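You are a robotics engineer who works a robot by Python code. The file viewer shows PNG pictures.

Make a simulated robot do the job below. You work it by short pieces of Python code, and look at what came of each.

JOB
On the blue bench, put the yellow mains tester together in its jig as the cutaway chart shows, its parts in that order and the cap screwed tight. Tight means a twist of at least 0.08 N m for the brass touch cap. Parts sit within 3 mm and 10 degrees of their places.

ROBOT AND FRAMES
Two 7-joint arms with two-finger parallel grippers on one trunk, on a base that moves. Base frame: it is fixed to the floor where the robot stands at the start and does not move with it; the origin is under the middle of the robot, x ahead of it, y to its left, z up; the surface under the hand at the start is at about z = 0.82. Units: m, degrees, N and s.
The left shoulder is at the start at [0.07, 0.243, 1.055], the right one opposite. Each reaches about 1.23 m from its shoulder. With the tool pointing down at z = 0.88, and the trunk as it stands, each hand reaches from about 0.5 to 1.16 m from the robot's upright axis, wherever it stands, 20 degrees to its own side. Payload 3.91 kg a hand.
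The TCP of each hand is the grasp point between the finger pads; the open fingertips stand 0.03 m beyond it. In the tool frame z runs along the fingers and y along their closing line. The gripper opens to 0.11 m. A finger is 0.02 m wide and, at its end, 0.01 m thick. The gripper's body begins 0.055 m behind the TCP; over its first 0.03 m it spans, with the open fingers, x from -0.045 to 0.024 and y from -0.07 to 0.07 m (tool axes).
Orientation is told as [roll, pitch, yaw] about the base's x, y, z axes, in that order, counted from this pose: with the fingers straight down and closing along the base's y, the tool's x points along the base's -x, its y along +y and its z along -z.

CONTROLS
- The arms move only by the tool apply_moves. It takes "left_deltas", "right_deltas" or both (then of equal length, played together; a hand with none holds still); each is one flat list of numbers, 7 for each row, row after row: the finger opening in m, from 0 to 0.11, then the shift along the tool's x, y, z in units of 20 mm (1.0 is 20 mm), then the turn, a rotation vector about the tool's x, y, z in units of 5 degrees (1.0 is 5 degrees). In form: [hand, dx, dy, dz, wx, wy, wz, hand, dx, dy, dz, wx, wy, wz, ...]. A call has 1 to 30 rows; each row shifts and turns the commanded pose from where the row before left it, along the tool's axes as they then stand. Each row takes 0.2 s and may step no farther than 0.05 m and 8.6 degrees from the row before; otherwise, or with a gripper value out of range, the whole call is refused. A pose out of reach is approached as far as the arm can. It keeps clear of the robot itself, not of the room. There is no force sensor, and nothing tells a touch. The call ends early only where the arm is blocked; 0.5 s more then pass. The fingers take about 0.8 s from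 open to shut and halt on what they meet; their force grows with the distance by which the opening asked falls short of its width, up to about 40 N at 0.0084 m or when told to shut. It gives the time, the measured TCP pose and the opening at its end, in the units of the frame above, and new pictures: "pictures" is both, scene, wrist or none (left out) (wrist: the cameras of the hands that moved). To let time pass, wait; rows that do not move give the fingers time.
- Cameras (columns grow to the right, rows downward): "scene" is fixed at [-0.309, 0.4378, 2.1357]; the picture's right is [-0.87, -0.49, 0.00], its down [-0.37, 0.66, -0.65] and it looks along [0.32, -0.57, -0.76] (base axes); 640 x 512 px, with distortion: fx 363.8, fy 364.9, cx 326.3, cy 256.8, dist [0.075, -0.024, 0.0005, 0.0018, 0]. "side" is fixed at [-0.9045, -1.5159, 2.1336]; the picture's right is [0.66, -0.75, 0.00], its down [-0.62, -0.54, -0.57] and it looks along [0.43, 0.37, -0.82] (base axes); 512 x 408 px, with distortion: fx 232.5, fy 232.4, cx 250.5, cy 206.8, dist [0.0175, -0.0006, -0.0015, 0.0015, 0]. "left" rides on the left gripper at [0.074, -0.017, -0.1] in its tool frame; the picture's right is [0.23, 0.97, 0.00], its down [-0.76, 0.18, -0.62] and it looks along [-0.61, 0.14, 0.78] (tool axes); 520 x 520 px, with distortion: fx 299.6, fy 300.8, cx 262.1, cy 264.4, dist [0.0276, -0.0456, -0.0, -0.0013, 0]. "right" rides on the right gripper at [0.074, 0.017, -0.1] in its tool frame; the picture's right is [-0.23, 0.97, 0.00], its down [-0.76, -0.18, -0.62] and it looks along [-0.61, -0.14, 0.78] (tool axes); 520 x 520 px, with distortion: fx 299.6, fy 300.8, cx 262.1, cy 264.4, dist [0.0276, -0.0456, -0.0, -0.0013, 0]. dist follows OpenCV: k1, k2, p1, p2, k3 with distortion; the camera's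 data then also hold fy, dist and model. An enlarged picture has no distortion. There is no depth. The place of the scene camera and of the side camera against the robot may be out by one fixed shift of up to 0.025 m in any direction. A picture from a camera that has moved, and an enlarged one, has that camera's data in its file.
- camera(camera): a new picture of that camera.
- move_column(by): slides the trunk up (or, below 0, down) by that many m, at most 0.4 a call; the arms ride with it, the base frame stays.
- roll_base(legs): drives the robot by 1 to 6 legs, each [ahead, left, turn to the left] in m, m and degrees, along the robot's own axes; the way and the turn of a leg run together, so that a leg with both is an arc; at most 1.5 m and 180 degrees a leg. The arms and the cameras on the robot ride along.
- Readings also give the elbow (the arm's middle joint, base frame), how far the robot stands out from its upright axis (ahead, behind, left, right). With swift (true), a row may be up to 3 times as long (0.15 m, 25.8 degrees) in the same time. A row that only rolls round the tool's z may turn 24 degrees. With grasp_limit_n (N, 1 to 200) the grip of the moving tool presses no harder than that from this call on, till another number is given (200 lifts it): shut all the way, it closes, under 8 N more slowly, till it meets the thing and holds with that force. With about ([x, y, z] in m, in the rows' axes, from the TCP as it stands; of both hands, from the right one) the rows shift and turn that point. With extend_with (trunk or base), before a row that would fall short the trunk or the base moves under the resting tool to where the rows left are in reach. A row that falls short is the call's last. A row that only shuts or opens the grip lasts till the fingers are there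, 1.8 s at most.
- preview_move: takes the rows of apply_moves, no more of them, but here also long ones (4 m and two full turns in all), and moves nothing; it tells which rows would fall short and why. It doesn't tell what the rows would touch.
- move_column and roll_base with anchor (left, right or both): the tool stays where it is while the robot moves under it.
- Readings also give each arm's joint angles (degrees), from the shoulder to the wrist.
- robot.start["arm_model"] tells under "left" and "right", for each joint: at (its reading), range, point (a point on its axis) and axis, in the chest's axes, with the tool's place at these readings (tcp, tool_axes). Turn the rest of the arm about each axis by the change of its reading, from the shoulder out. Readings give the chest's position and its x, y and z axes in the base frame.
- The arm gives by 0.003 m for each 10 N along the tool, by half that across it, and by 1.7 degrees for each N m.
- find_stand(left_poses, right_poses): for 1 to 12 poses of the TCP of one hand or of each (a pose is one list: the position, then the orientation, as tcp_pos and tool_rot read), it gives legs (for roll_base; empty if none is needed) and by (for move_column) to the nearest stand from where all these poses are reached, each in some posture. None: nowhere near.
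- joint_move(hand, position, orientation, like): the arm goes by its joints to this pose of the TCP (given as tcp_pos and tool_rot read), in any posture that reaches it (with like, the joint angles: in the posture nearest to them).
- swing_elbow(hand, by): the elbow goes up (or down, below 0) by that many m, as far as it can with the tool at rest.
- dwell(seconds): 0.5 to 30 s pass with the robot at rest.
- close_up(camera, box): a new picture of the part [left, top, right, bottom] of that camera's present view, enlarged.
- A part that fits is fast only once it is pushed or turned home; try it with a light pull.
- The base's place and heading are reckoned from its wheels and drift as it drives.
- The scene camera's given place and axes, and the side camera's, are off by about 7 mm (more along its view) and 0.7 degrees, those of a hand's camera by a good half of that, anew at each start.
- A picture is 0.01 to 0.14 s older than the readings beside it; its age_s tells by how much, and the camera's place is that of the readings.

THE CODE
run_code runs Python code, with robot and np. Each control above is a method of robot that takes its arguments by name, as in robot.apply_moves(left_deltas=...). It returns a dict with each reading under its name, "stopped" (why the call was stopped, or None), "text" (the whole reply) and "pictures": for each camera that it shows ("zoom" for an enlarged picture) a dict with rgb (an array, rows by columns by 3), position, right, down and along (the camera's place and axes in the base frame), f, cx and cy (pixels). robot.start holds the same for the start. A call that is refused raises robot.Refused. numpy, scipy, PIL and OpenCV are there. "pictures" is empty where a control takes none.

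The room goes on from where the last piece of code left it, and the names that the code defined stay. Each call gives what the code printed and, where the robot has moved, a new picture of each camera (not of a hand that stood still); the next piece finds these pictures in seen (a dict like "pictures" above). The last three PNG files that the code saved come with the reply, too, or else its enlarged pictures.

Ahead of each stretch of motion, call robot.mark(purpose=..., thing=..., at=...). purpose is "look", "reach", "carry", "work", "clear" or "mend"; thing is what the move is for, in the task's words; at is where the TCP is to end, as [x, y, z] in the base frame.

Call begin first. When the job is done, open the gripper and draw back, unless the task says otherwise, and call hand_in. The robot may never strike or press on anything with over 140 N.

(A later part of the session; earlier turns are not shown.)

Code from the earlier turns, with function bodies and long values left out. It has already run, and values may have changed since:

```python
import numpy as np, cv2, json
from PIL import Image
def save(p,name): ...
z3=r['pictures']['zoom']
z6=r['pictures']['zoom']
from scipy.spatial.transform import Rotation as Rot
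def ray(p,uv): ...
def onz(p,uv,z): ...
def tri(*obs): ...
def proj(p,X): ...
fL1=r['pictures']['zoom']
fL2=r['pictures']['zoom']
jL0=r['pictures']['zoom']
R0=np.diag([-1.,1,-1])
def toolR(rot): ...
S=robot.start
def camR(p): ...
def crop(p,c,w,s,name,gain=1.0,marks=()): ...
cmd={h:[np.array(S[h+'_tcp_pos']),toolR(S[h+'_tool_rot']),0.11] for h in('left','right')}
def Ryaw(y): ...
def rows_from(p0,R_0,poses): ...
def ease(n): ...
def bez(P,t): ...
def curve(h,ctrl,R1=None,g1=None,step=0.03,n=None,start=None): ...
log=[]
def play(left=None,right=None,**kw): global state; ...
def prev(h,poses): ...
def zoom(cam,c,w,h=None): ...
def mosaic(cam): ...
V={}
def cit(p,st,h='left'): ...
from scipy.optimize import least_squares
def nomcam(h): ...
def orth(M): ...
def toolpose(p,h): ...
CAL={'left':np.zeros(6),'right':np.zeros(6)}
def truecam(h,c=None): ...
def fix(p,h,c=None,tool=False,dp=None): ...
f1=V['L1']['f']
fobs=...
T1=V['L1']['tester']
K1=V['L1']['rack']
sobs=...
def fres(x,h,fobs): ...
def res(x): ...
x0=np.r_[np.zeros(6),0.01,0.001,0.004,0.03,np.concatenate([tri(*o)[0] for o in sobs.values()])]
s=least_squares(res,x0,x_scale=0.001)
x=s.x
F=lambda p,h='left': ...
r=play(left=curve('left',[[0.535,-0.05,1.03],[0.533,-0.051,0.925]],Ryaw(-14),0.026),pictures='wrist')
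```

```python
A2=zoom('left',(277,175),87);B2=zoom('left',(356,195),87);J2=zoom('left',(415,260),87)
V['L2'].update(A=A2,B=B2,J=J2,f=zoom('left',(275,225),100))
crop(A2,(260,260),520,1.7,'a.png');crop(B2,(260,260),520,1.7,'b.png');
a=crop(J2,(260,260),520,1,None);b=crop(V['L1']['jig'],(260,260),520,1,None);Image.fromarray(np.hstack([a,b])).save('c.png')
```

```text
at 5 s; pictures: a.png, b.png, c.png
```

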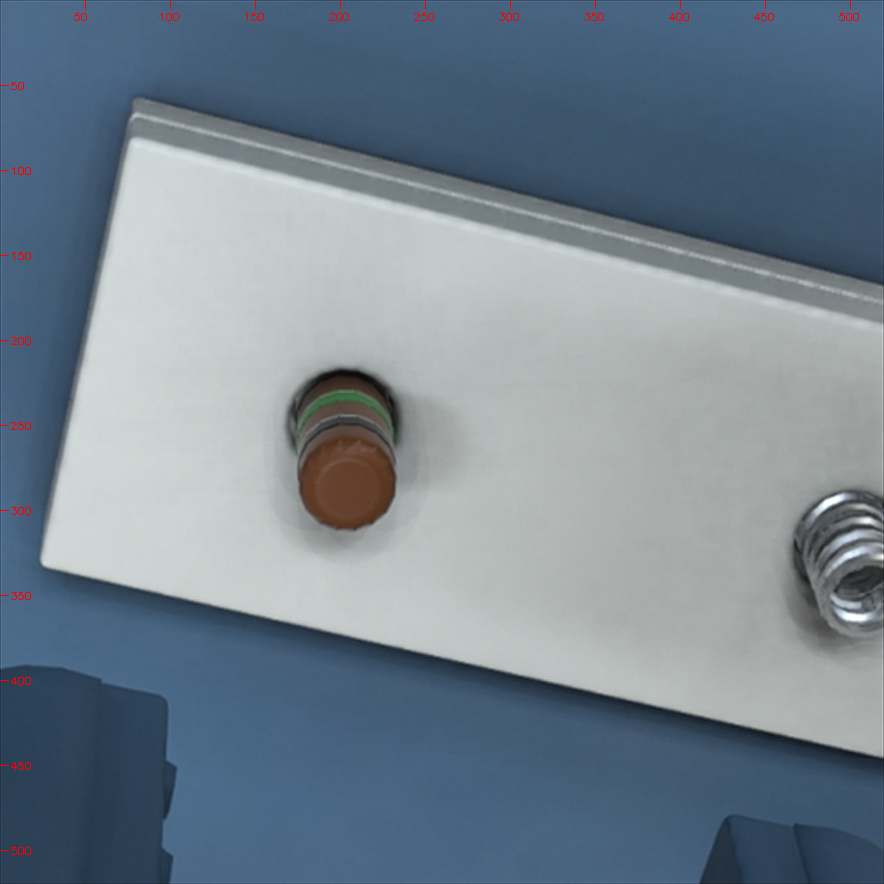

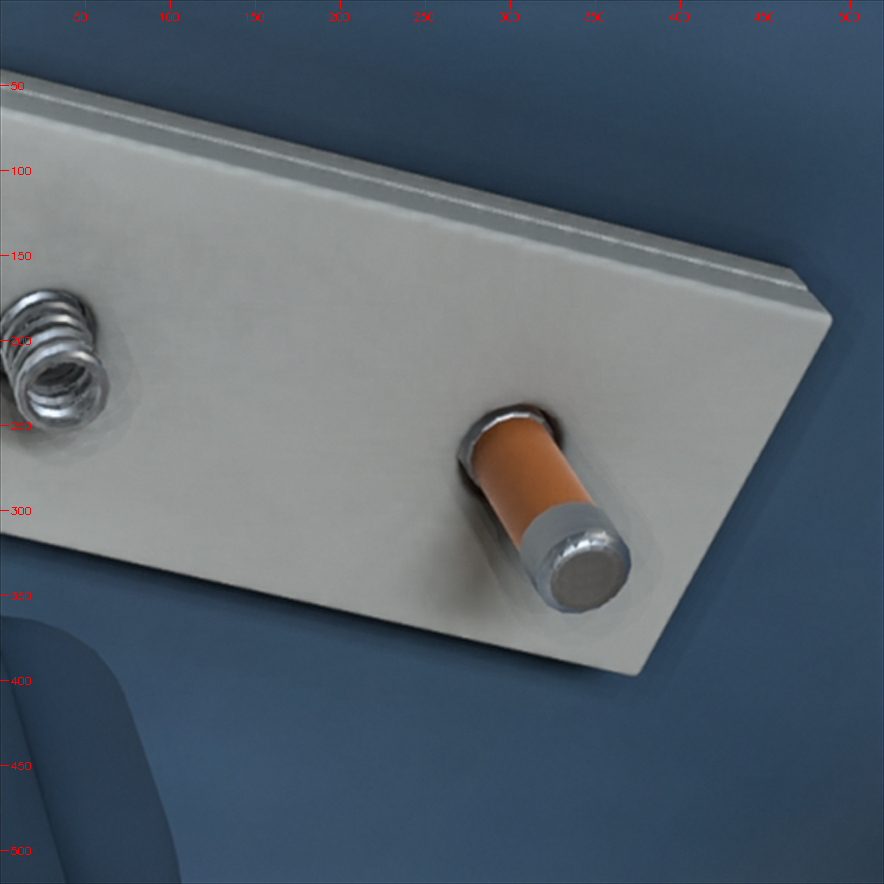

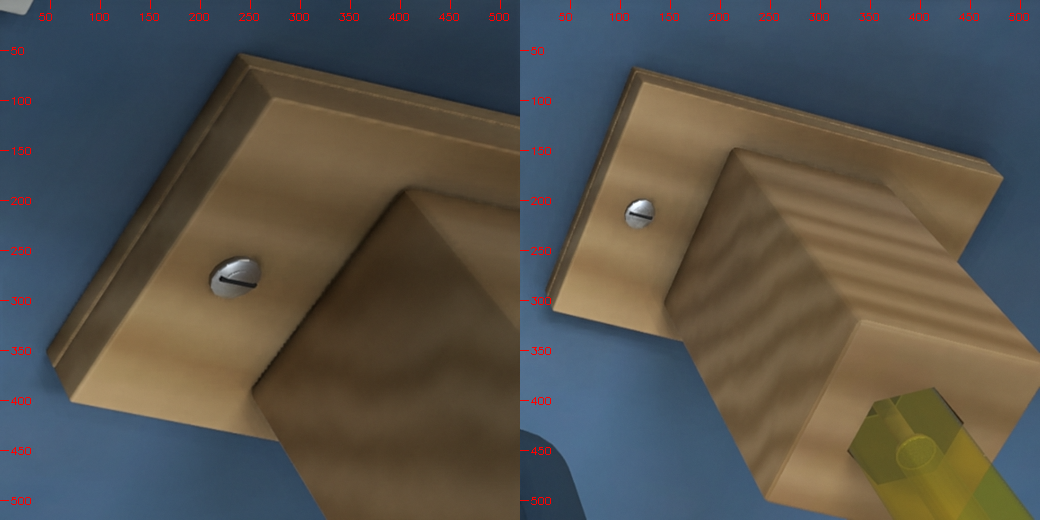

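```python
J1=V['L1']['jig']
sobs['r1'].append((B2,(375,398)));sobs['r2'].append((B2,(490,186)));sobs['neon'].append((B2,(343,339)))
sobs['r3']=[(K1,(44,132)),(A2,(77,80))];sobs['r4']=[(K1,(24,271)),(A2,(23,333))]
sobs['res']=[(K1,(106,232.5)),(A2,(205,286))]
sobs['screw']=[(jL0,(160,134)),(J1,(120,215)),(J2,(238,282))]
sobs['b1']=[(jL0,(80,223)),(J1,(32,310)),(J2,(70,401))]
sobs['b2']=[(J1,(122,81)),(J2,(272,97))]
sobs['b3']=[(J1,(484,177)),(jL0,(490,191))]
sobs['spr']=[(K1,(258,272)),(B2,(38,226))]
def key(p): return tuple(np.round(p['position'],4))+tuple(np.round(p['along'],4))
def BA(h,fobs,sobs,sp=0.0003,sr=0.05,spx=1.5,extra=None,verbose=True):
    views=sorted({key(p) for o in sobs.values() for p,_ in o});nv=len(views);names=list(sobs)
    def unpack(x): return x[:6],{k:x[10+3*i:13+3*i] for i,k in enumerate(names)},{v:x[10+3*len(names)+6*j:][:6] for j,v in enumerate(views)}
    def res(x):
        c,X,D=unpack(x);r=fres(x,h,fobs)
        for k,o in sobs.items():
            for p,uv in o: r+=list((proj(fix(p,h,c,dp=D[key(p)]),X[k])[0]-uv)/spx)
        for v in views: r+=list(D[v][:3]/sp)+list(D[v][3:]/np.radians(sr))
        if extra: r+=extra(X)
        return np.array(r)
    x0=np.r_[CAL[h],0.0095,0.0007,0.004,0.03,np.concatenate([tri(*[(fix(p,h),uv) for p,uv in o])[0] if len(o)>1 else onz(fix(o[0][0],h),o[0][1],0.83) for o in sobs.values()]),np.zeros(6*nv)]
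    s=least_squares(res,x0,x_scale=0.001);x=s.x;c,X,D=unpack(x)
    sd=np.sqrt(np.diag(np.linalg.pinv(s.jac.T@s.jac)))
    if verbose:
        print('cal',(x[:3]*1e3).round(2),np.degrees(x[3:6]).round(2),'sd',(sd[:3]*1e3).round(2),np.degrees(sd[3:6]).round(2),x[6:10].round(4),'cost',round(s.cost*2,1),'dof',len(s.fun)-len(x))
        for i,k in enumerate(names):print(k,X[k].round(4),(sd[10+3*i:13+3*i]*1e3).round(1))
        for v in views:print(v[:3],(D[v][:3]*1e3).round(2),np.degrees(D[v][3:]).round(3))
        print(np.round(s.fun[:2*len(fobs)],1))
    return c,X,D,s
def extraL(X):
    zs=np.array([X[k][2] for k in('r1','r2','r3','r4')]);z2_=np.array([X[k][2] for k in('p1','p2','p3','p4')]);z3_=np.array([X[k][2] for k in('b1','b2','b3')])
    return list((zs-zs.mean())/1e-4)+list((z2_-z2_.mean())/1e-4)+list((z3_-z3_.mean())/1e-4)
c,X,D,s=BA('left',fobs,sobs,extra=extraL)
c_,X_,D_,s_=BA('left',fobs,sobs,sp=0.00003,sr=0.004,extra=extraL)
```

```text
cal [ 0.39 -7.77 -3.29] [-0.54  0.34 -0.02] sd [0.36 0.35 0.37] [0.11 0.12 0.09] [0.0096 0.0007 0.0042 0.03  ] cost 42.5 dof 55
p1 [0.5968 0.088  0.9225] [0.6 0.5 0.7]
p2 [0.6066 0.1255 0.9225] [0.6 0.6 0.7]
p3 [0.6447 0.1153 0.9225] [0.7 0.6 0.7]
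p4 [0.6345 0.0777 0.9225] [0.7 0.5 0.7]
top [0.6208 0.1019 0.9838] [0.6 0.5 0.7]
r1 [0.5703 0.0312 0.8272] [0.8 0.6 1.2]
r2 [0.5413 0.0388 0.8272] [0.7 0.6 1.2]
neon [0.5513 0.0176 0.8461] [0.7 0.5 1.2]
r3 [ 0.5134 -0.0655  0.8272] [0.6 0.4 1.2]
r4 [ 0.5423 -0.0733  0.8272] [0.7 0.4 1.2]
res [ 0.5324 -0.052   0.8383] [0.8 0.4 1.9]
screw [0.6117 0.0689 0.8324] [0.8 0.6 0.9]
b1 [0.6358 0.0512 0.8305] [0.9 0.6 0.9]
b2 [0.5818 0.0655 0.8305] [0.7 0.6 0.9]
b3 [0.6053 0.1524 0.8305] [0.8 0.8 0.9]
spr [ 0.5421 -0.0168  0.8341] [0.8 0.5 1.7]
(np.float64(0.4548), np.float64(-0.0498), np.float64(1.0265)) [-0.15  0.08 -0.09] [ 0.001  0.004 -0.013]
(np.float64(0.4741), np.float64(-0.0173), np.float64(1.1821)) [ 0.45 -0.18  0.12] [-0.036 -0.07   0.003]
(np.float64(0.552), np.float64(0.1257), np.float64(1.3626)) [-0.3   0.09 -0.03] [ 0.034  0.079 -0.013]
[ 0.7 -0.2  0.  -0.3 -0.4  0.2  0.9 -0.5  1.  -1.8 -1.3  0.5  0.4  0.4
 -0.3  0.1 -0.2 -0.6 -0.8  1.8]
cal [ 1.09 -7.07 -2.96] [-0.5   0.14  0.41] sd [0.27 0.28 0.34] [0.08 0.07 0.07] [0.0097 0.0007 0.0042 0.03  ] cost 139.7 dof 55
p1 [0.598  0.088  0.9216] [0.5 0.4 0.6]
p2 [0.608  0.1254 0.9216] [0.5 0.5 0.6]
p3 [0.6463 0.1149 0.9216] [0.6 0.5 0.6]
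p4 [0.6357 0.0774 0.9216] [0.6 0.5 0.6]
top [0.6218 0.1017 0.9832] [0.5 0.4 0.6]
r1 [0.5711 0.0308 0.8272] [0.7 0.5 1. ]
r2 [0.5422 0.0386 0.8272] [0.5 0.5 1. ]
neon [0.5521 0.0174 0.8458] [0.6 0.4 1. ]
r3 [ 0.5135 -0.0654  0.8272] [0.4 0.2 1. ]
r4 [ 0.5423 -0.0735  0.8273] [0.6 0.2 1. ]
res [ 0.5319 -0.0521  0.8399] [0.7 0.2 1.7]
screw [0.6131 0.0684 0.832 ] [0.6 0.6 0.7]
b1 [0.6371 0.0505 0.8302] [0.7 0.5 0.6]
b2 [0.5829 0.0652 0.8302] [0.5 0.5 0.6]
b3 [0.6071 0.1521 0.8302] [0.6 0.7 0.6]
spr [ 0.542  -0.0172  0.8352] [0.7 0.4 1.5]
(np.float64(0.4548), np.float64(-0.0498), np.float64(1.0265)) [-0.03  0.02 -0.01] [0.    0.001 0.   ]
(np.float64(0.4741), np.float64(-0.0173), np.float64(1.1821)) [ 0.06 -0.03  0.01] [-0.002 -0.004 -0.001]
(np.float64(0.552), np.float64(0.1257), np.float64(1.3626)) [-0.03  0.01 -0.  ] [ 0.001  0.004 -0.001]
[ 0.2  2.3 -0.5  2.   0.6 -2.2  1.7 -2.7  1.6 -2.6 -1.7  1.1  0.1  0.9
 -0.8 -0.9 -0.8 -1.5 -1.1  2.4]
at 5 s; pictures: none, as the robot has not moved
```

```python
CAL['left']=c.copy();LM=dict(X)
now=toolpose(A2,'left')[0]+D[key(A2)][:3]
tgt=np.array([0.5325,-0.052,0.8620])
robot.mark(purpose='reach',thing='resistor',at=tgt.tolist())
goal=cmd['left'][0]+(tgt-now)+np.array([-0.0003,0,0.0004])
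r=play(left=curve('left',[goal],Ryaw(-14),0.020,step=0.013),pictures='wrist')
A3=zoom('left',(275,235),87);B3=zoom('left',(400,270),130);C3=zoom('left',(260,200),87)
print(toolpose(A3,'left')[0])
crop(A3,(260,260),520,1.7,'a.png',1.3)
```

```text
left cmd [ 0.5344 -0.0518  0.861 ] meas [0.5324, -0.0504, 0.8622] [-0.1, -0.1, -14.1] w 0.0197 q [100.9, 25.7, -100.2, 126.2, -85.8, 79.7, -94.8]
clock 6.4 stopped None chest [0.0092, -0.003, 1.0535]
[ 0.53272445 -0.05245073  0.86241568]
at 6 s; pictures: scene, left, side, a.png
```

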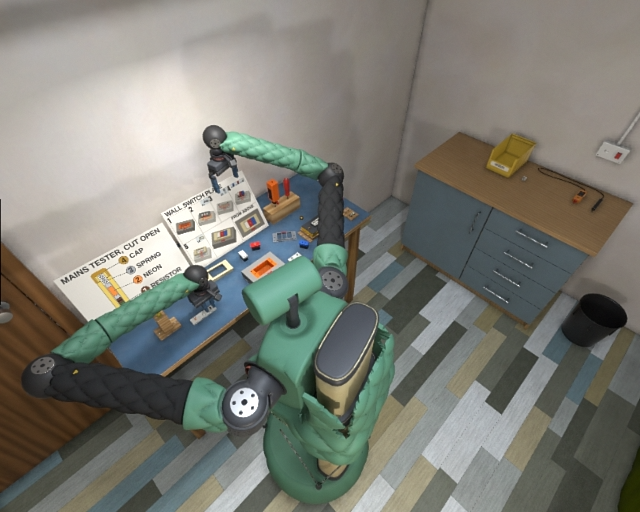

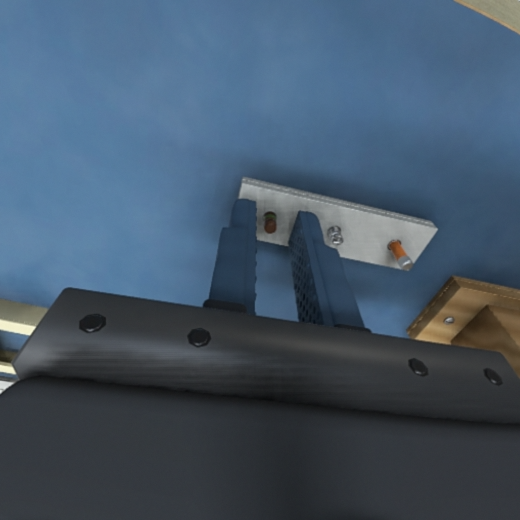

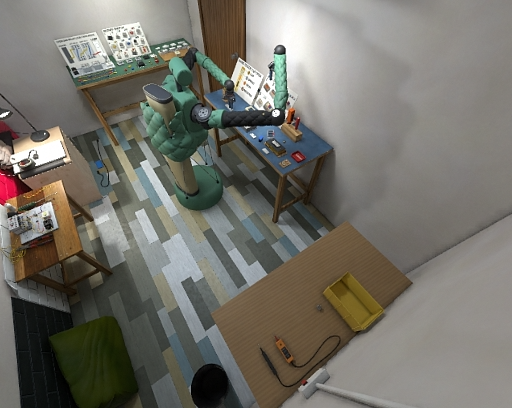

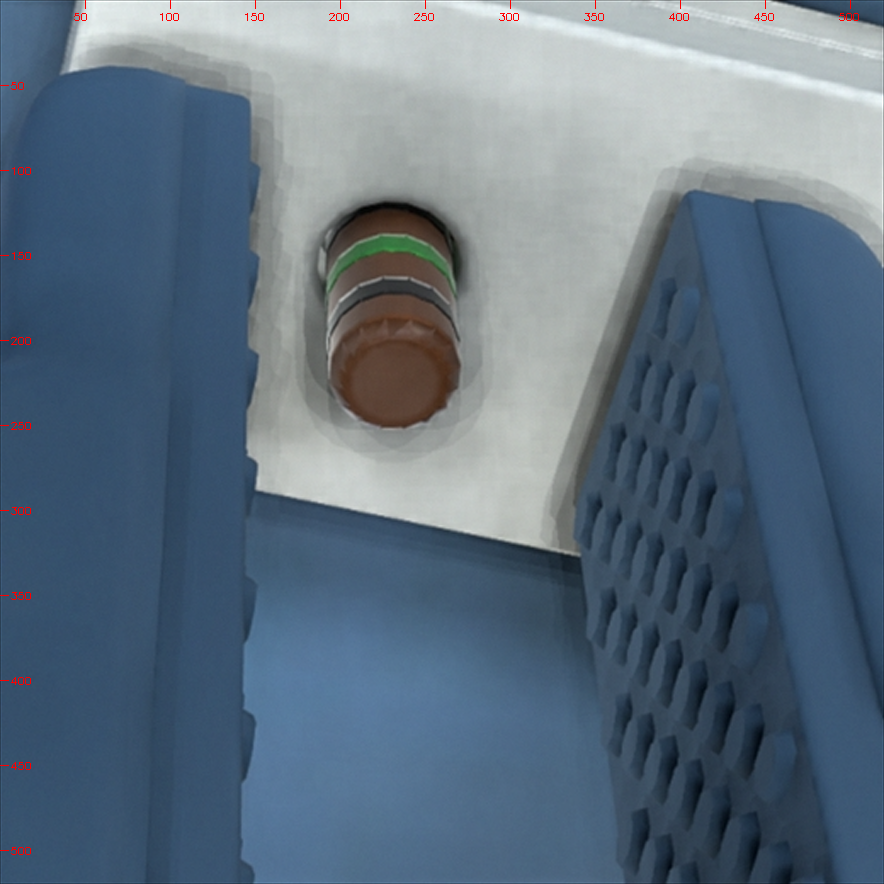

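```python
B3=zoom('left',(405,245),87);J3=zoom('left',(445,305),87);C3=zoom('left',(260,205),87)
crop(B3,(260,260),520,1.7,'a.png',1.3);crop(J3,(260,260),520,1.7,'b.png',1.5);crop(C3,(200,200),400,2.2,'c.png',1.2)
for rr in log: print(rr['left_tcp_pos'],rr['left_tool_rot'],toolpose(rr['pictures']['left'],'left')[0].round(4),Rot.from_matrix(toolpose(rr['pictures']['left'],'left')[1]@R0.T).as_euler('xyz',degrees=True).round(2),rr['right_tcp_pos'],rr['right_tool_rot'])
```

```text
[0.5508, -0.0193, 1.0824] [0.1, -0.1, -14.2] [ 0.5501 -0.0189  1.0821] [  0.11   0.05 -14.21] [0.6806, -0.442, 1.1841] [0.1, 0.2, 0.0]
[0.5313, -0.0514, 0.9263] [0.1, 0.0, -14.3] [ 0.5309 -0.0512  0.9265] [  0.18   0.02 -14.15] [0.6808, -0.4421, 1.1841] [0.1, 0.2, 0.0]
[0.5324, -0.0504, 0.8622] [-0.1, -0.1, -14.1] [ 0.5327 -0.0525  0.8624] [ -0.13  -0.12 -14.17] [0.6807, -0.4424, 1.184] [0.1, 0.2, 0.0]
at 6 s; pictures: a.png, b.png, c.png
```

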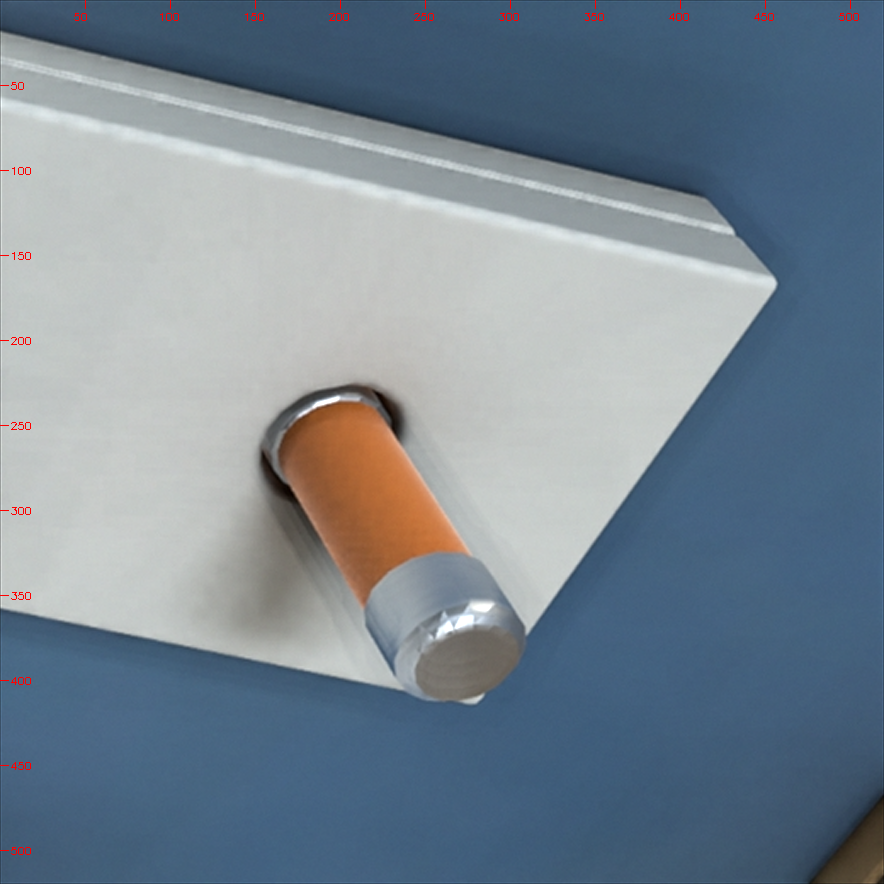

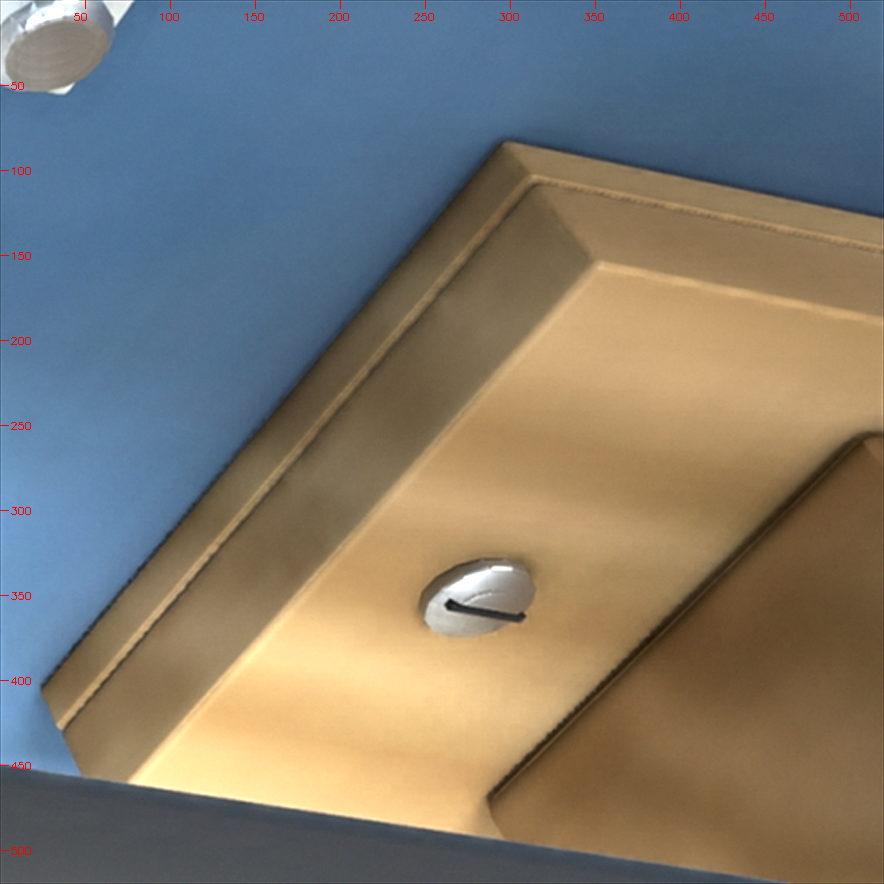

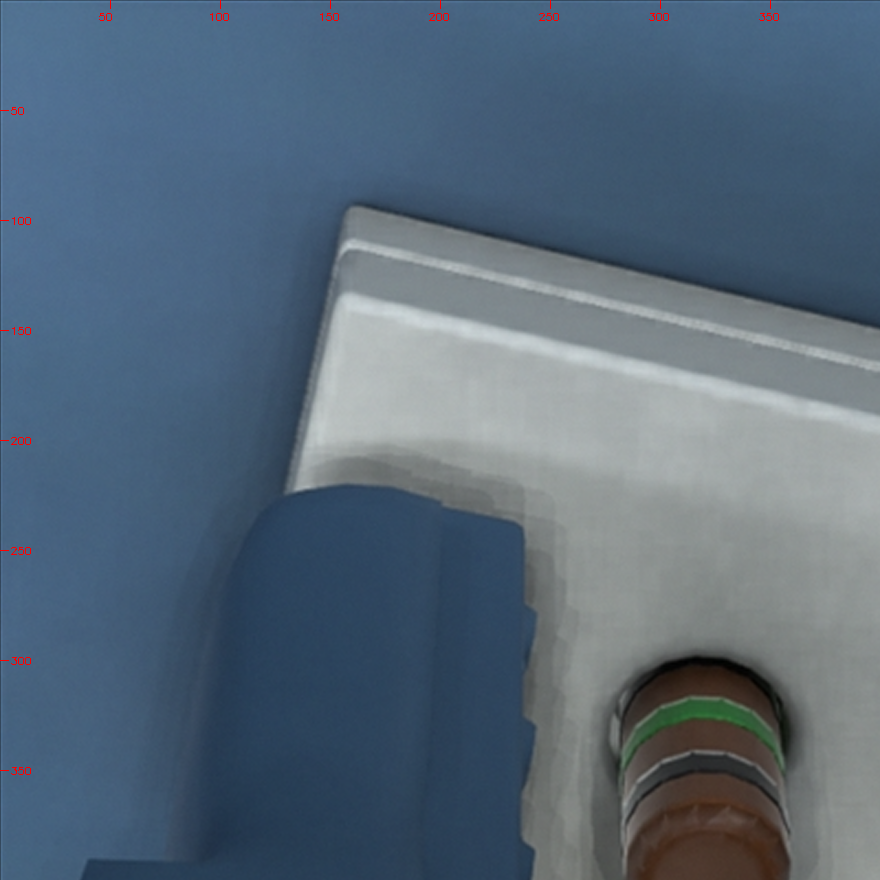

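```python
POSE={}
_tp=toolpose
def toolpose_pic(p,h):
    t,Q=nomcam(h);R=orth(camR(p))@Q.T
    return np.array(p['position'])-R@t,R
def reg(p,st,h):
    P,R=toolpose_pic(p,h);R2=toolR(st[h+'_tool_rot'])
    POSE[key(p)]=(np.array(st[h+'_tcp_pos'],float),Rot.from_matrix([R,R2]).mean().as_matrix())
def toolpose(p,h):
    return POSE[key(p)] if key(p) in POSE else toolpose_pic(p,h)
reg(jL0,S,'left');reg(z6,S,'right')
for rr in log: reg(rr['pictures']['left'],rr,'left')
sobs['r1'].append((B3,(281,415)));sobs['r2'].append((B3,(458,166)));sobs['neon'].append((B3,(275,390)))
sobs['r3'].append((C3,(153,134)));sobs['res'].append((A3,(232,225)));sobs['screw'].append((J3,(285,358)));sobs['b2'].append((J3,(350,155)))
fobs+=[(A3,.020,-1,'n',(109,48)),(A3,.020,-1,'c',(147.5,56.5)),(A3,.020,1,'n',(445,117)),(A3,.020,1,'c',(405,110)),(A3,.020,1,'f',(340,290))]
c,X,D,s=BA('left',fobs,sobs,sp=0.0003,sr=0.06,extra=extraL)
def tpose(p,D,h='left'):
    P,R=toolpose(p,h);d=D[key(p)];return P+d[:3],Rot.from_rotvec(d[3:]).as_matrix()@R
P,R=tpose(A3,D);print(P,'res in tool',R.T@(X['res']-P))
print(np.round(s.fun[2*len(fobs):],1))
```

```text
cal [ 0.07 -7.87 -3.39] [-0.54  0.39 -0.1 ] sd [0.29 0.27 0.3 ] [0.09 0.1  0.08] [0.0094 0.0008 0.0042 0.03  ] cost 58.8 dof 79
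p1 [0.5969 0.0877 0.9229] [0.5 0.4 0.6]
p2 [0.6066 0.1252 0.9229] [0.5 0.5 0.6]
p3 [0.6448 0.115  0.9229] [0.6 0.5 0.6]
p4 [0.6345 0.0775 0.9229] [0.5 0.4 0.6]
top [0.6209 0.1016 0.9842] [0.5 0.4 0.6]
r1 [0.5705 0.0309 0.8276] [0.6 0.4 0.8]
r2 [0.5417 0.0384 0.8276] [0.5 0.4 0.8]
neon [0.5514 0.0172 0.847 ] [0.5 0.4 0.7]
r3 [ 0.5138 -0.0657  0.8276] [0.4 0.3 0.8]
r4 [ 0.5426 -0.0735  0.8276] [0.5 0.3 0.8]
res [ 0.5327 -0.0523  0.839 ] [0.6 0.2 1.1]
screw [0.612  0.0687 0.8323] [0.6 0.5 0.6]
b1 [0.636  0.051  0.8306] [0.6 0.5 0.6]
b2 [0.5821 0.0652 0.8306] [0.5 0.5 0.6]
b3 [0.6053 0.1522 0.8306] [0.6 0.6 0.6]
spr [ 0.5424 -0.0171  0.8346] [0.7 0.4 1.5]
(np.float64(0.4548), np.float64(-0.0498), np.float64(1.0265)) [-0.11  0.17  0.12] [0.004 0.007 0.008]
(np.float64(0.4565), np.float64(-0.0504), np.float64(0.9623)) [ 0.15 -0.17 -0.1 ] [ 0.003 -0.009 -0.017]
(np.float64(0.4741), np.float64(-0.0173), np.float64(1.1821)) [ 0.05 -0.   -0.05] [-0.034 -0.034  0.01 ]
(np.float64(0.552), np.float64(0.1257), np.float64(1.3626)) [-0.09  0.    0.02] [ 0.025  0.057 -0.013]
[ 1.1 -0.5  0.  -0.8 -0.8  0.7  0.8  0.   1.8 -3.1 -0.9  0.6  0.3  0.3
 -0.5  0.4  0.  -0.4 -0.1 -0.  -1.3 -0.6  1.  -0.4 -0.6  0.5 -0.5 -0.4
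  0.1  3. ]
[ 0.53255161 -0.05057163  0.86210324] res in tool [-0.00047553 -0.00157109  0.02314877]
[ 0.  -2.  -0.8 -1.4  1.  -0.3 -0.6 -0.   0.4 -0.3 -0.3  0.3 -0.5  0.8
  0.2 -0.8  0.1 -0.4  0.   0.4  0.1 -0.2 -0.   0.2 -0.9  0.7  0.5 -0.6
  0.  -0.  -0.3  0.4  0.2 -0.3 -0.1  0.  -0.7  0.2 -0.2  0.7  0.1  0.
  0.1 -0.4 -1.  -0.7 -0.   0.9  1.4 -0.3 -0.8 -0.  -0.1 -0.6 -0.2  0.1
  0.2  0.2  0.2  0.2 -0.1 -0.1 -0.1 -0.1 -0.3  0.2  0.2 -0.1  1.1 -0.4
  0.1 -0.  -0.3 -0.4 -0.2  0.6  0.4 -0.5  0.1  0.  -0.2  0.5 -0.2  0.2
 -0.2  0.1  0.3 -0.1 -0.6 -0.3  0.6  0.2  0.4 -0.3 -0.2  0.1 -0.4  0.6
  0.4  0.1  0.1  0.1  0.5 -0.6 -0.3  0.1 -0.1 -0.3  0.2 -0.  -0.2 -0.6
 -0.6  0.2 -0.3  0.   0.1  0.4  0.9 -0.2  0.   0.  -0.1  0.   0.   0.1
 -0.1 -0.  -0.1 -0.   0.1]
at 6 s; pictures: none, as the robot has not moved
```

```python
CAL['left']=c.copy();LM=dict(X)
d=R@np.array([-0.0003,-0.0016,0.0003])
r=play(left=curve('left',[cmd['left'][0]+d],None,0.012,n=2),pictures='wrist',grasp_limit_n=8)
reg(r['pictures']['left'],r,'left')
A4=zoom('left',(275,235),87)
print(toolpose_pic(A4,'left')[0])
crop(A4,(260,200),400,2.2,'a.png',1.3)
```

```text
left cmd [ 0.5343 -0.0535  0.8607] meas [0.532, -0.0518, 0.8634] [0.0, 0.1, -14.0] w 0.0137 q [100.9, 25.5, -100.1, 126.1, -85.7, 79.8, -94.7]
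clock 7.2 stopped None chest [0.0092, -0.0029, 1.0535]
[ 0.5315571  -0.05233733  0.8629288 ]
at 7 s; pictures: scene, left, side, a.png
```

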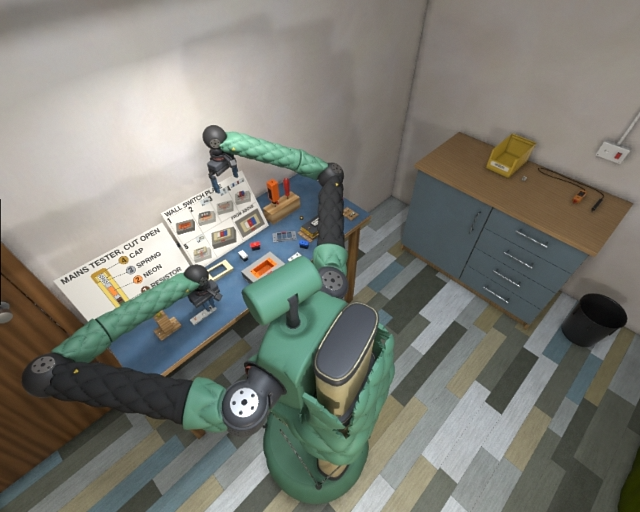

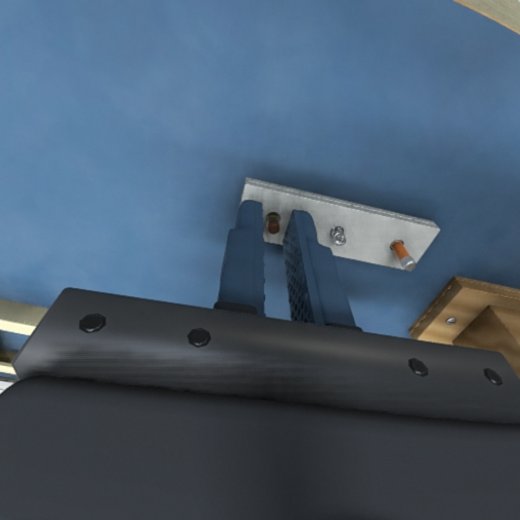

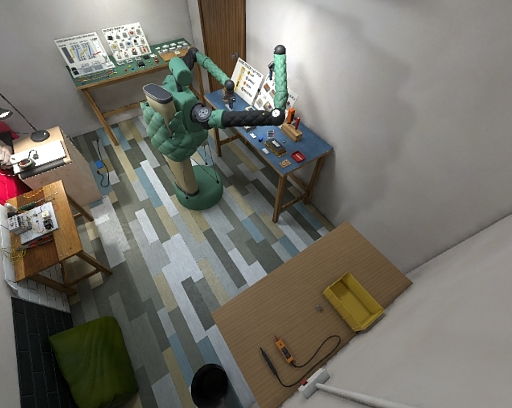

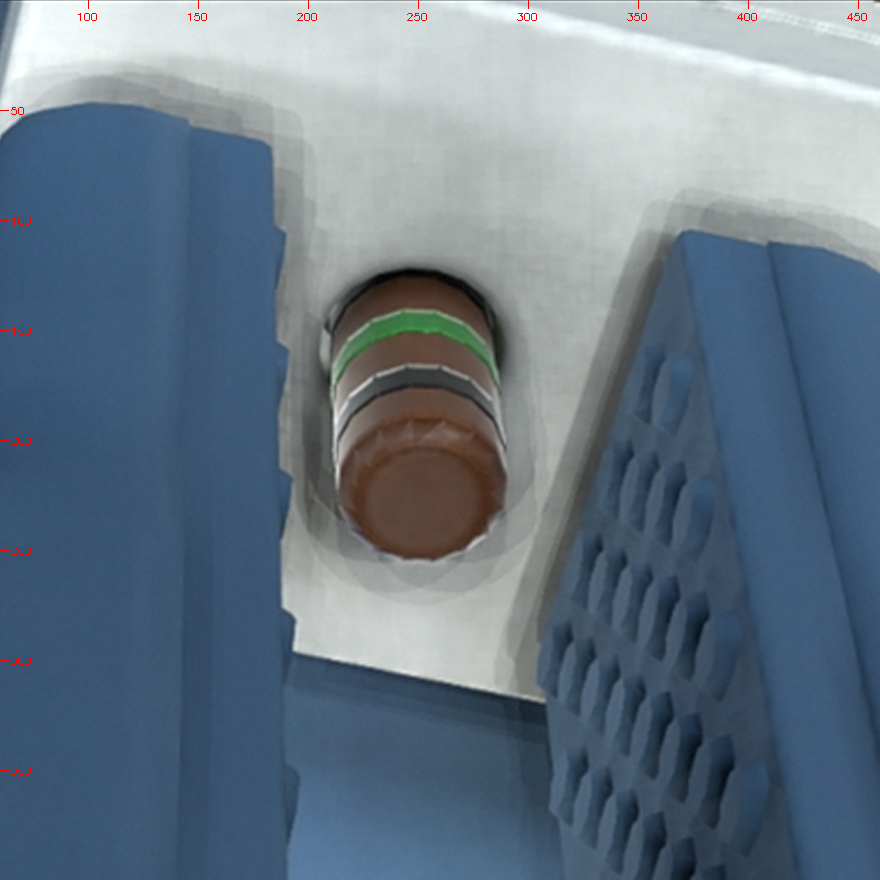

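```python
def gray(p): return cv2.cvtColor(np.asarray(p['rgb']).astype(np.uint8),cv2.COLOR_RGB2GRAY).astype(np.float32)
DP=dict(D)
def FF(p,h='left'): return fix(p,h,dp=DP.get(key(p)))
def backz(q,uv,z):
    uv=np.asarray(uv,float);x=(uv[:,0]-q['cx'])/q['f'];y=(uv[:,1]-q['cy'])/q['f']
    d=np.outer(x,q['right'])+np.outer(y,q['down'])+np.array(q['along']);o=np.array(q['position'])
    return o+d*((z-o[2])/d[:,2])[:,None]
def track(pref,uvref,X,pnew,h='left',hw=22,sr=45):
    qr,qn=FF(pref,h),FF(pnew,h)
    X0=backz(qr,[uvref],X[2])[0];u0=proj(qn,X0)[0]
    g=np.mgrid[-hw:hw+1,-hw:hw+1];uv=np.stack([g[1].ravel()+u0[0],g[0].ravel()+u0[1]],1)
    m=proj(qr,backz(qn,uv,X[2])).astype(np.float32).reshape(2*hw+1,2*hw+1,2)
    T=cv2.remap(gray(pref),m[...,0],m[...,1],cv2.INTER_LINEAR,borderMode=cv2.BORDER_REPLICATE)
    c0=np.round(u0).astype(int);W=hw+sr
    I=cv2.getRectSubPix(gray(pnew),(2*W+1,2*W+1),(float(c0[0]),float(c0[1])))
    M=cv2.matchTemplate(I,T,cv2.TM_CCOEFF_NORMED);_,v,_,(ix,iy)=cv2.minMaxLoc(M)
    def par(a,b,c_): return 0.5*(a-c_)/(a-2*b+c_)
    dx=par(*M[iy,ix-1:ix+2]) if 0<ix<M.shape[1]-1 else 0;dy=par(*M[iy-1:iy+2,ix]) if 0<iy<M.shape[0]-1 else 0
    return np.array([c0[0]+ix+dx-sr,c0[1]+iy+dy-sr]),v
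def pnp(obs,h='left',sp=0.001,sr=0.08,spx=1.0):
    def res(d):
        r=[]
        for p,uv,X in obs: r+=list((proj(fix(p,h,dp=d),X)[0]-uv)/spx)
        return np.r_[r,d[:3]/sp,d[3:]/np.radians(sr)]
    s=least_squares(res,np.zeros(6),x_scale=0.001);d=s.x;DP[key(obs[0][0])]=d
    sd=np.sqrt(np.diag(np.linalg.inv(s.jac.T@s.jac)))
    P,R=tpose(obs[0][0],DP,h)
    print('pnp d',(d[:3]*1e3).round(2),np.degrees(d[3:]).round(2),'sd',(sd[:3]*1e3).round(2),'res',np.round(s.fun[:-6]*spx,1),'TCP',P.round(5))
    return P,R
def lm_obs(names,ref,h='left'):
    full=seen_full[h];obs=[]
    for k in names:
        uvf=proj(FF(full,h),LM[k])[0];z=zoom(h,uvf,87)
        pref,uvref=min(sobs[k],key=lambda o:np.linalg.norm(o[0]['position']-z['position']))
        uv,v=track(pref,uvref,LM[k],z,h);print(k,uv.round(1),round(v,2),end='; ')
        if v>0.8: obs.append((z,uv,LM[k]))
    print();return obs
seen_full={'left':r['pictures']['left']}
o=lm_obs(['r3','r2','neon','res','screw','b2'],None);P,R=pnp(o)
print('res in tool',R.T@(LM['res']-P))
```

```text
r3 [263.5 263.1] 0.99; r2 [268.  262.3] 1.0; neon [270.  262.7] 0.96; res [266.1 267. ] 0.92; screw [268.9 261. ] 1.0; b2 [269. 260.] 0.99; 
pnp d [ 0.36 -0.39 -1.38] [ 0.02 -0.05 -0.1 ] sd [0.1  0.06 0.16] res [ 0.2  0.2 -0.1 -0.8 -0.1 -0.3  0.3 -0.2 -0.6  1.3  0.1  0.2] TCP [ 0.53236 -0.05219  0.86202]
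res in tool [-3.36090889e-04  1.09349987e-06  2.30561927e-02]
at 7 s; pictures: 071_zoom.png, 072_zoom.png, 073_zoom.png
```

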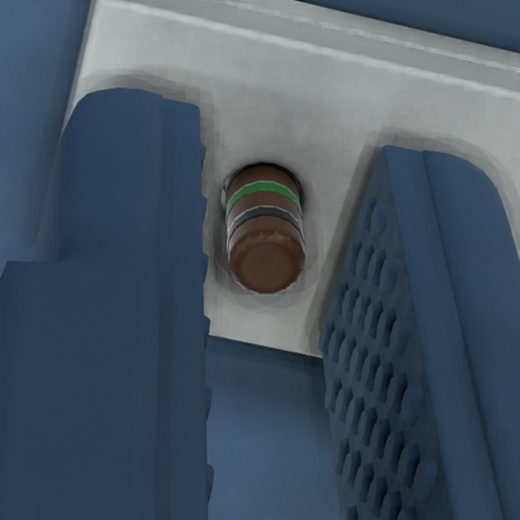

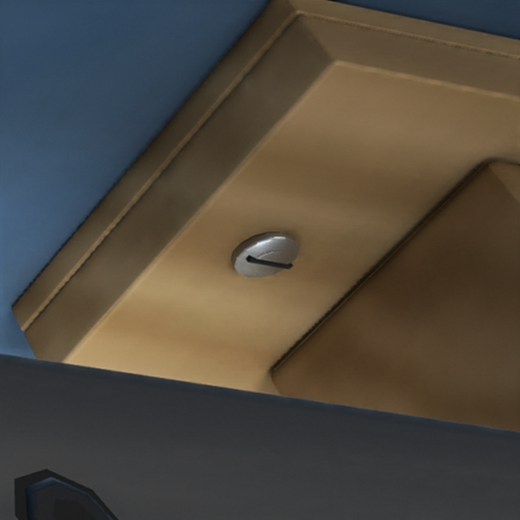

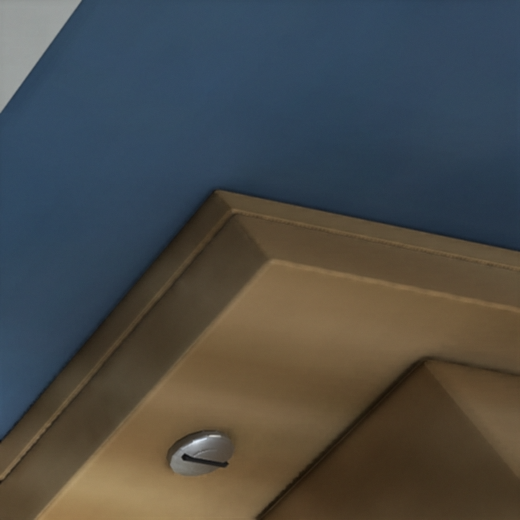

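```python
Pg,Rg=P.copy(),R.copy()
r=play(left=[(cmd['left'][0],cmd['left'][1],0.0)],pictures='wrist',grasp_limit_n=8)
reg(r['pictures']['left'],r,'left');seen_full['left']=r['pictures']['left']
o=lm_obs(['r3','r2','neon','screw','b2'],None);P,R=pnp(o)
A5=zoom('left',(275,235),87)
crop(A5,(260,200),300,2.8,'a.png',1.5)
```

```text
left cmd [ 0.5343 -0.0535  0.8607] meas [0.5317, -0.0517, 0.8631] [-0.3, 0.0, -14.1] w 0.0053 q [100.8, 25.6, -100.1, 126.2, -85.8, 79.7, -94.7]
clock 9.0 stopped None chest [0.0091, -0.0028, 1.0535]
r3 [263.9 261.3] 0.99; r2 [269.7 261.7] 1.0; neon [271.2 262.4] 0.97; screw [264.3 260.7] 0.98; b2 [265.1 260. ] 0.99; 
pnp d [ 0.37 -0.39 -1.21] [ 0.03 -0.03 -0.04] sd [0.1  0.07 0.17] res [ 0.5  0.1  0.3 -0.8 -0.7 -0.2 -0.2  1.   0.1  0. ] TCP [ 0.53207 -0.05209  0.86189]
at 9 s; pictures: scene, left, side, a.png
```

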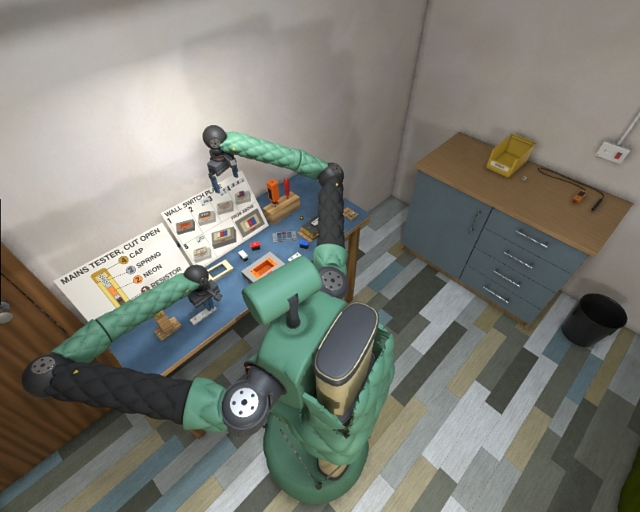

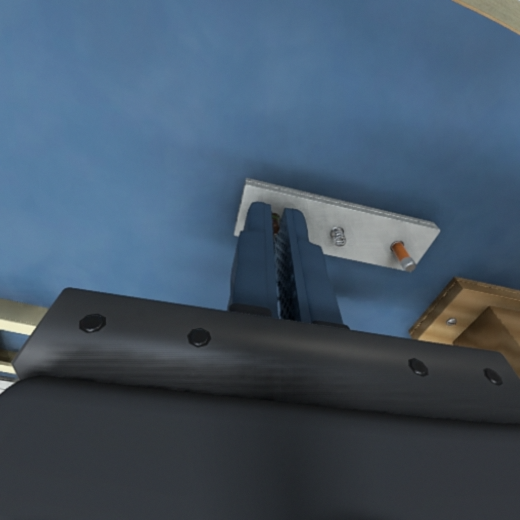

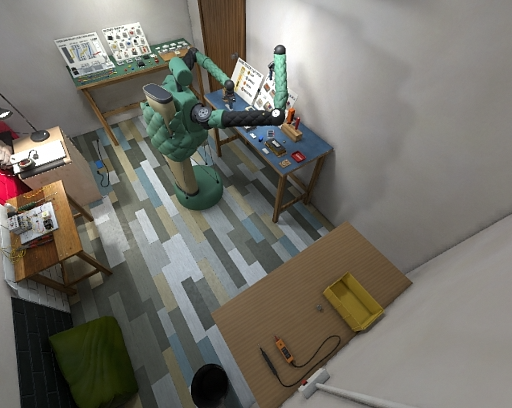

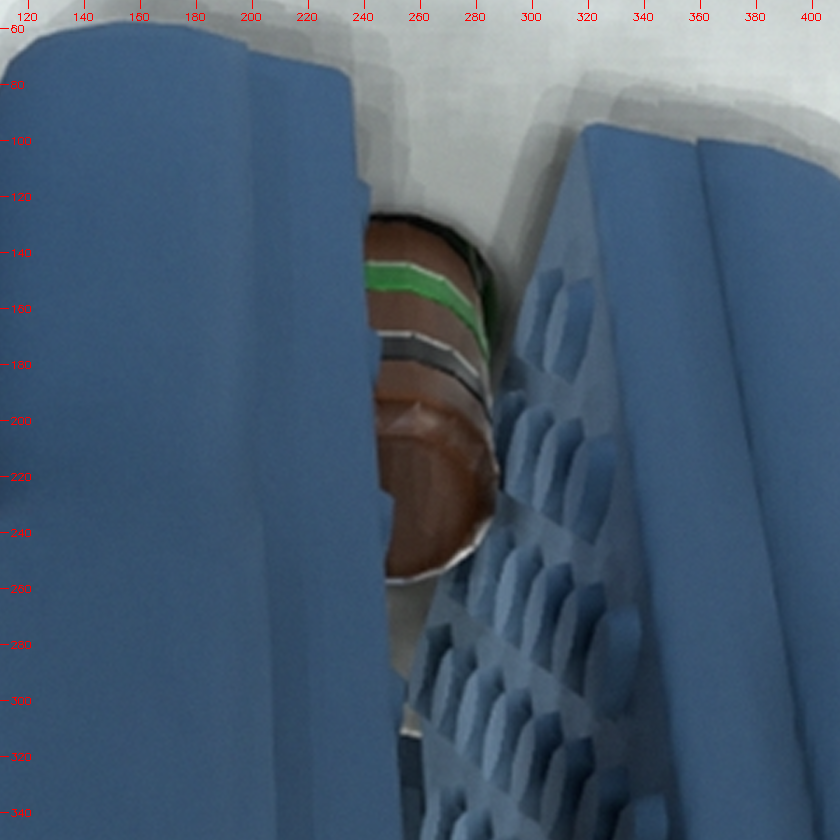

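```python
Pg,Rg=P.copy(),R.copy()
print('res top in tool',Rg.T@(LM['res']-Pg))
robot.mark(purpose='carry',thing='resistor',at=[0.621,0.1016,1.016])
p0,Ra,g=cmd['left']
up=[(p0+[0,0,0.004],Ra,0.0),(p0+[0,0,0.014],Ra,0.0),(p0+[0,0,0.032],Ra,0.0)]
path=up+curve('left',[[0.535,-0.053,1.02],[0.55,-0.02,1.09],[0.612,0.085,1.085],[0.6235,0.1005,1.057]],step=0.03,start=up[-1])
for q,_,_ in path: print(q.round(3),end=' ')
r=play(left=path,pictures='wrist')
reg(r['pictures']['left'],r,'left');seen_full['left']=r['pictures']['left']
T6=zoom('left',(268,195),87);U6=zoom('left',(262,150),130)
crop(T6,(260,260),520,1.7,'a.png',1.3);crop(U6,(260,260),520,1.7,'b.png',1.2)
```

```text
res top in tool [-6.12439183e-04  6.59635376e-05  2.29283990e-02]
[ 0.534 -0.053  0.865] [ 0.534 -0.053  0.875] [ 0.534 -0.053  0.893] [ 0.535 -0.053  0.91 ] [ 0.535 -0.052  0.932] [ 0.537 -0.049  0.96 ] [ 0.541 -0.041  0.991] [ 0.548 -0.028  1.022] [ 0.56  -0.007  1.049] [0.574 0.019 1.066] [0.59  0.046 1.073] [0.604 0.07  1.073] [0.616 0.089 1.067] [0.624 0.1   1.057] left cmd [0.6235 0.1005 1.057 ] meas [0.6212, 0.1023, 1.0575] [-0.3, 0.0, -14.1] w 0.0054 q [110.6, 42.6, -90.6, 119.0, -70.6, 93.9, -117.0]
clock 12.4 stopped None chest [0.0086, -0.0037, 1.0549]
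at 12 s; pictures: scene, left, side, a.png, b.png
```

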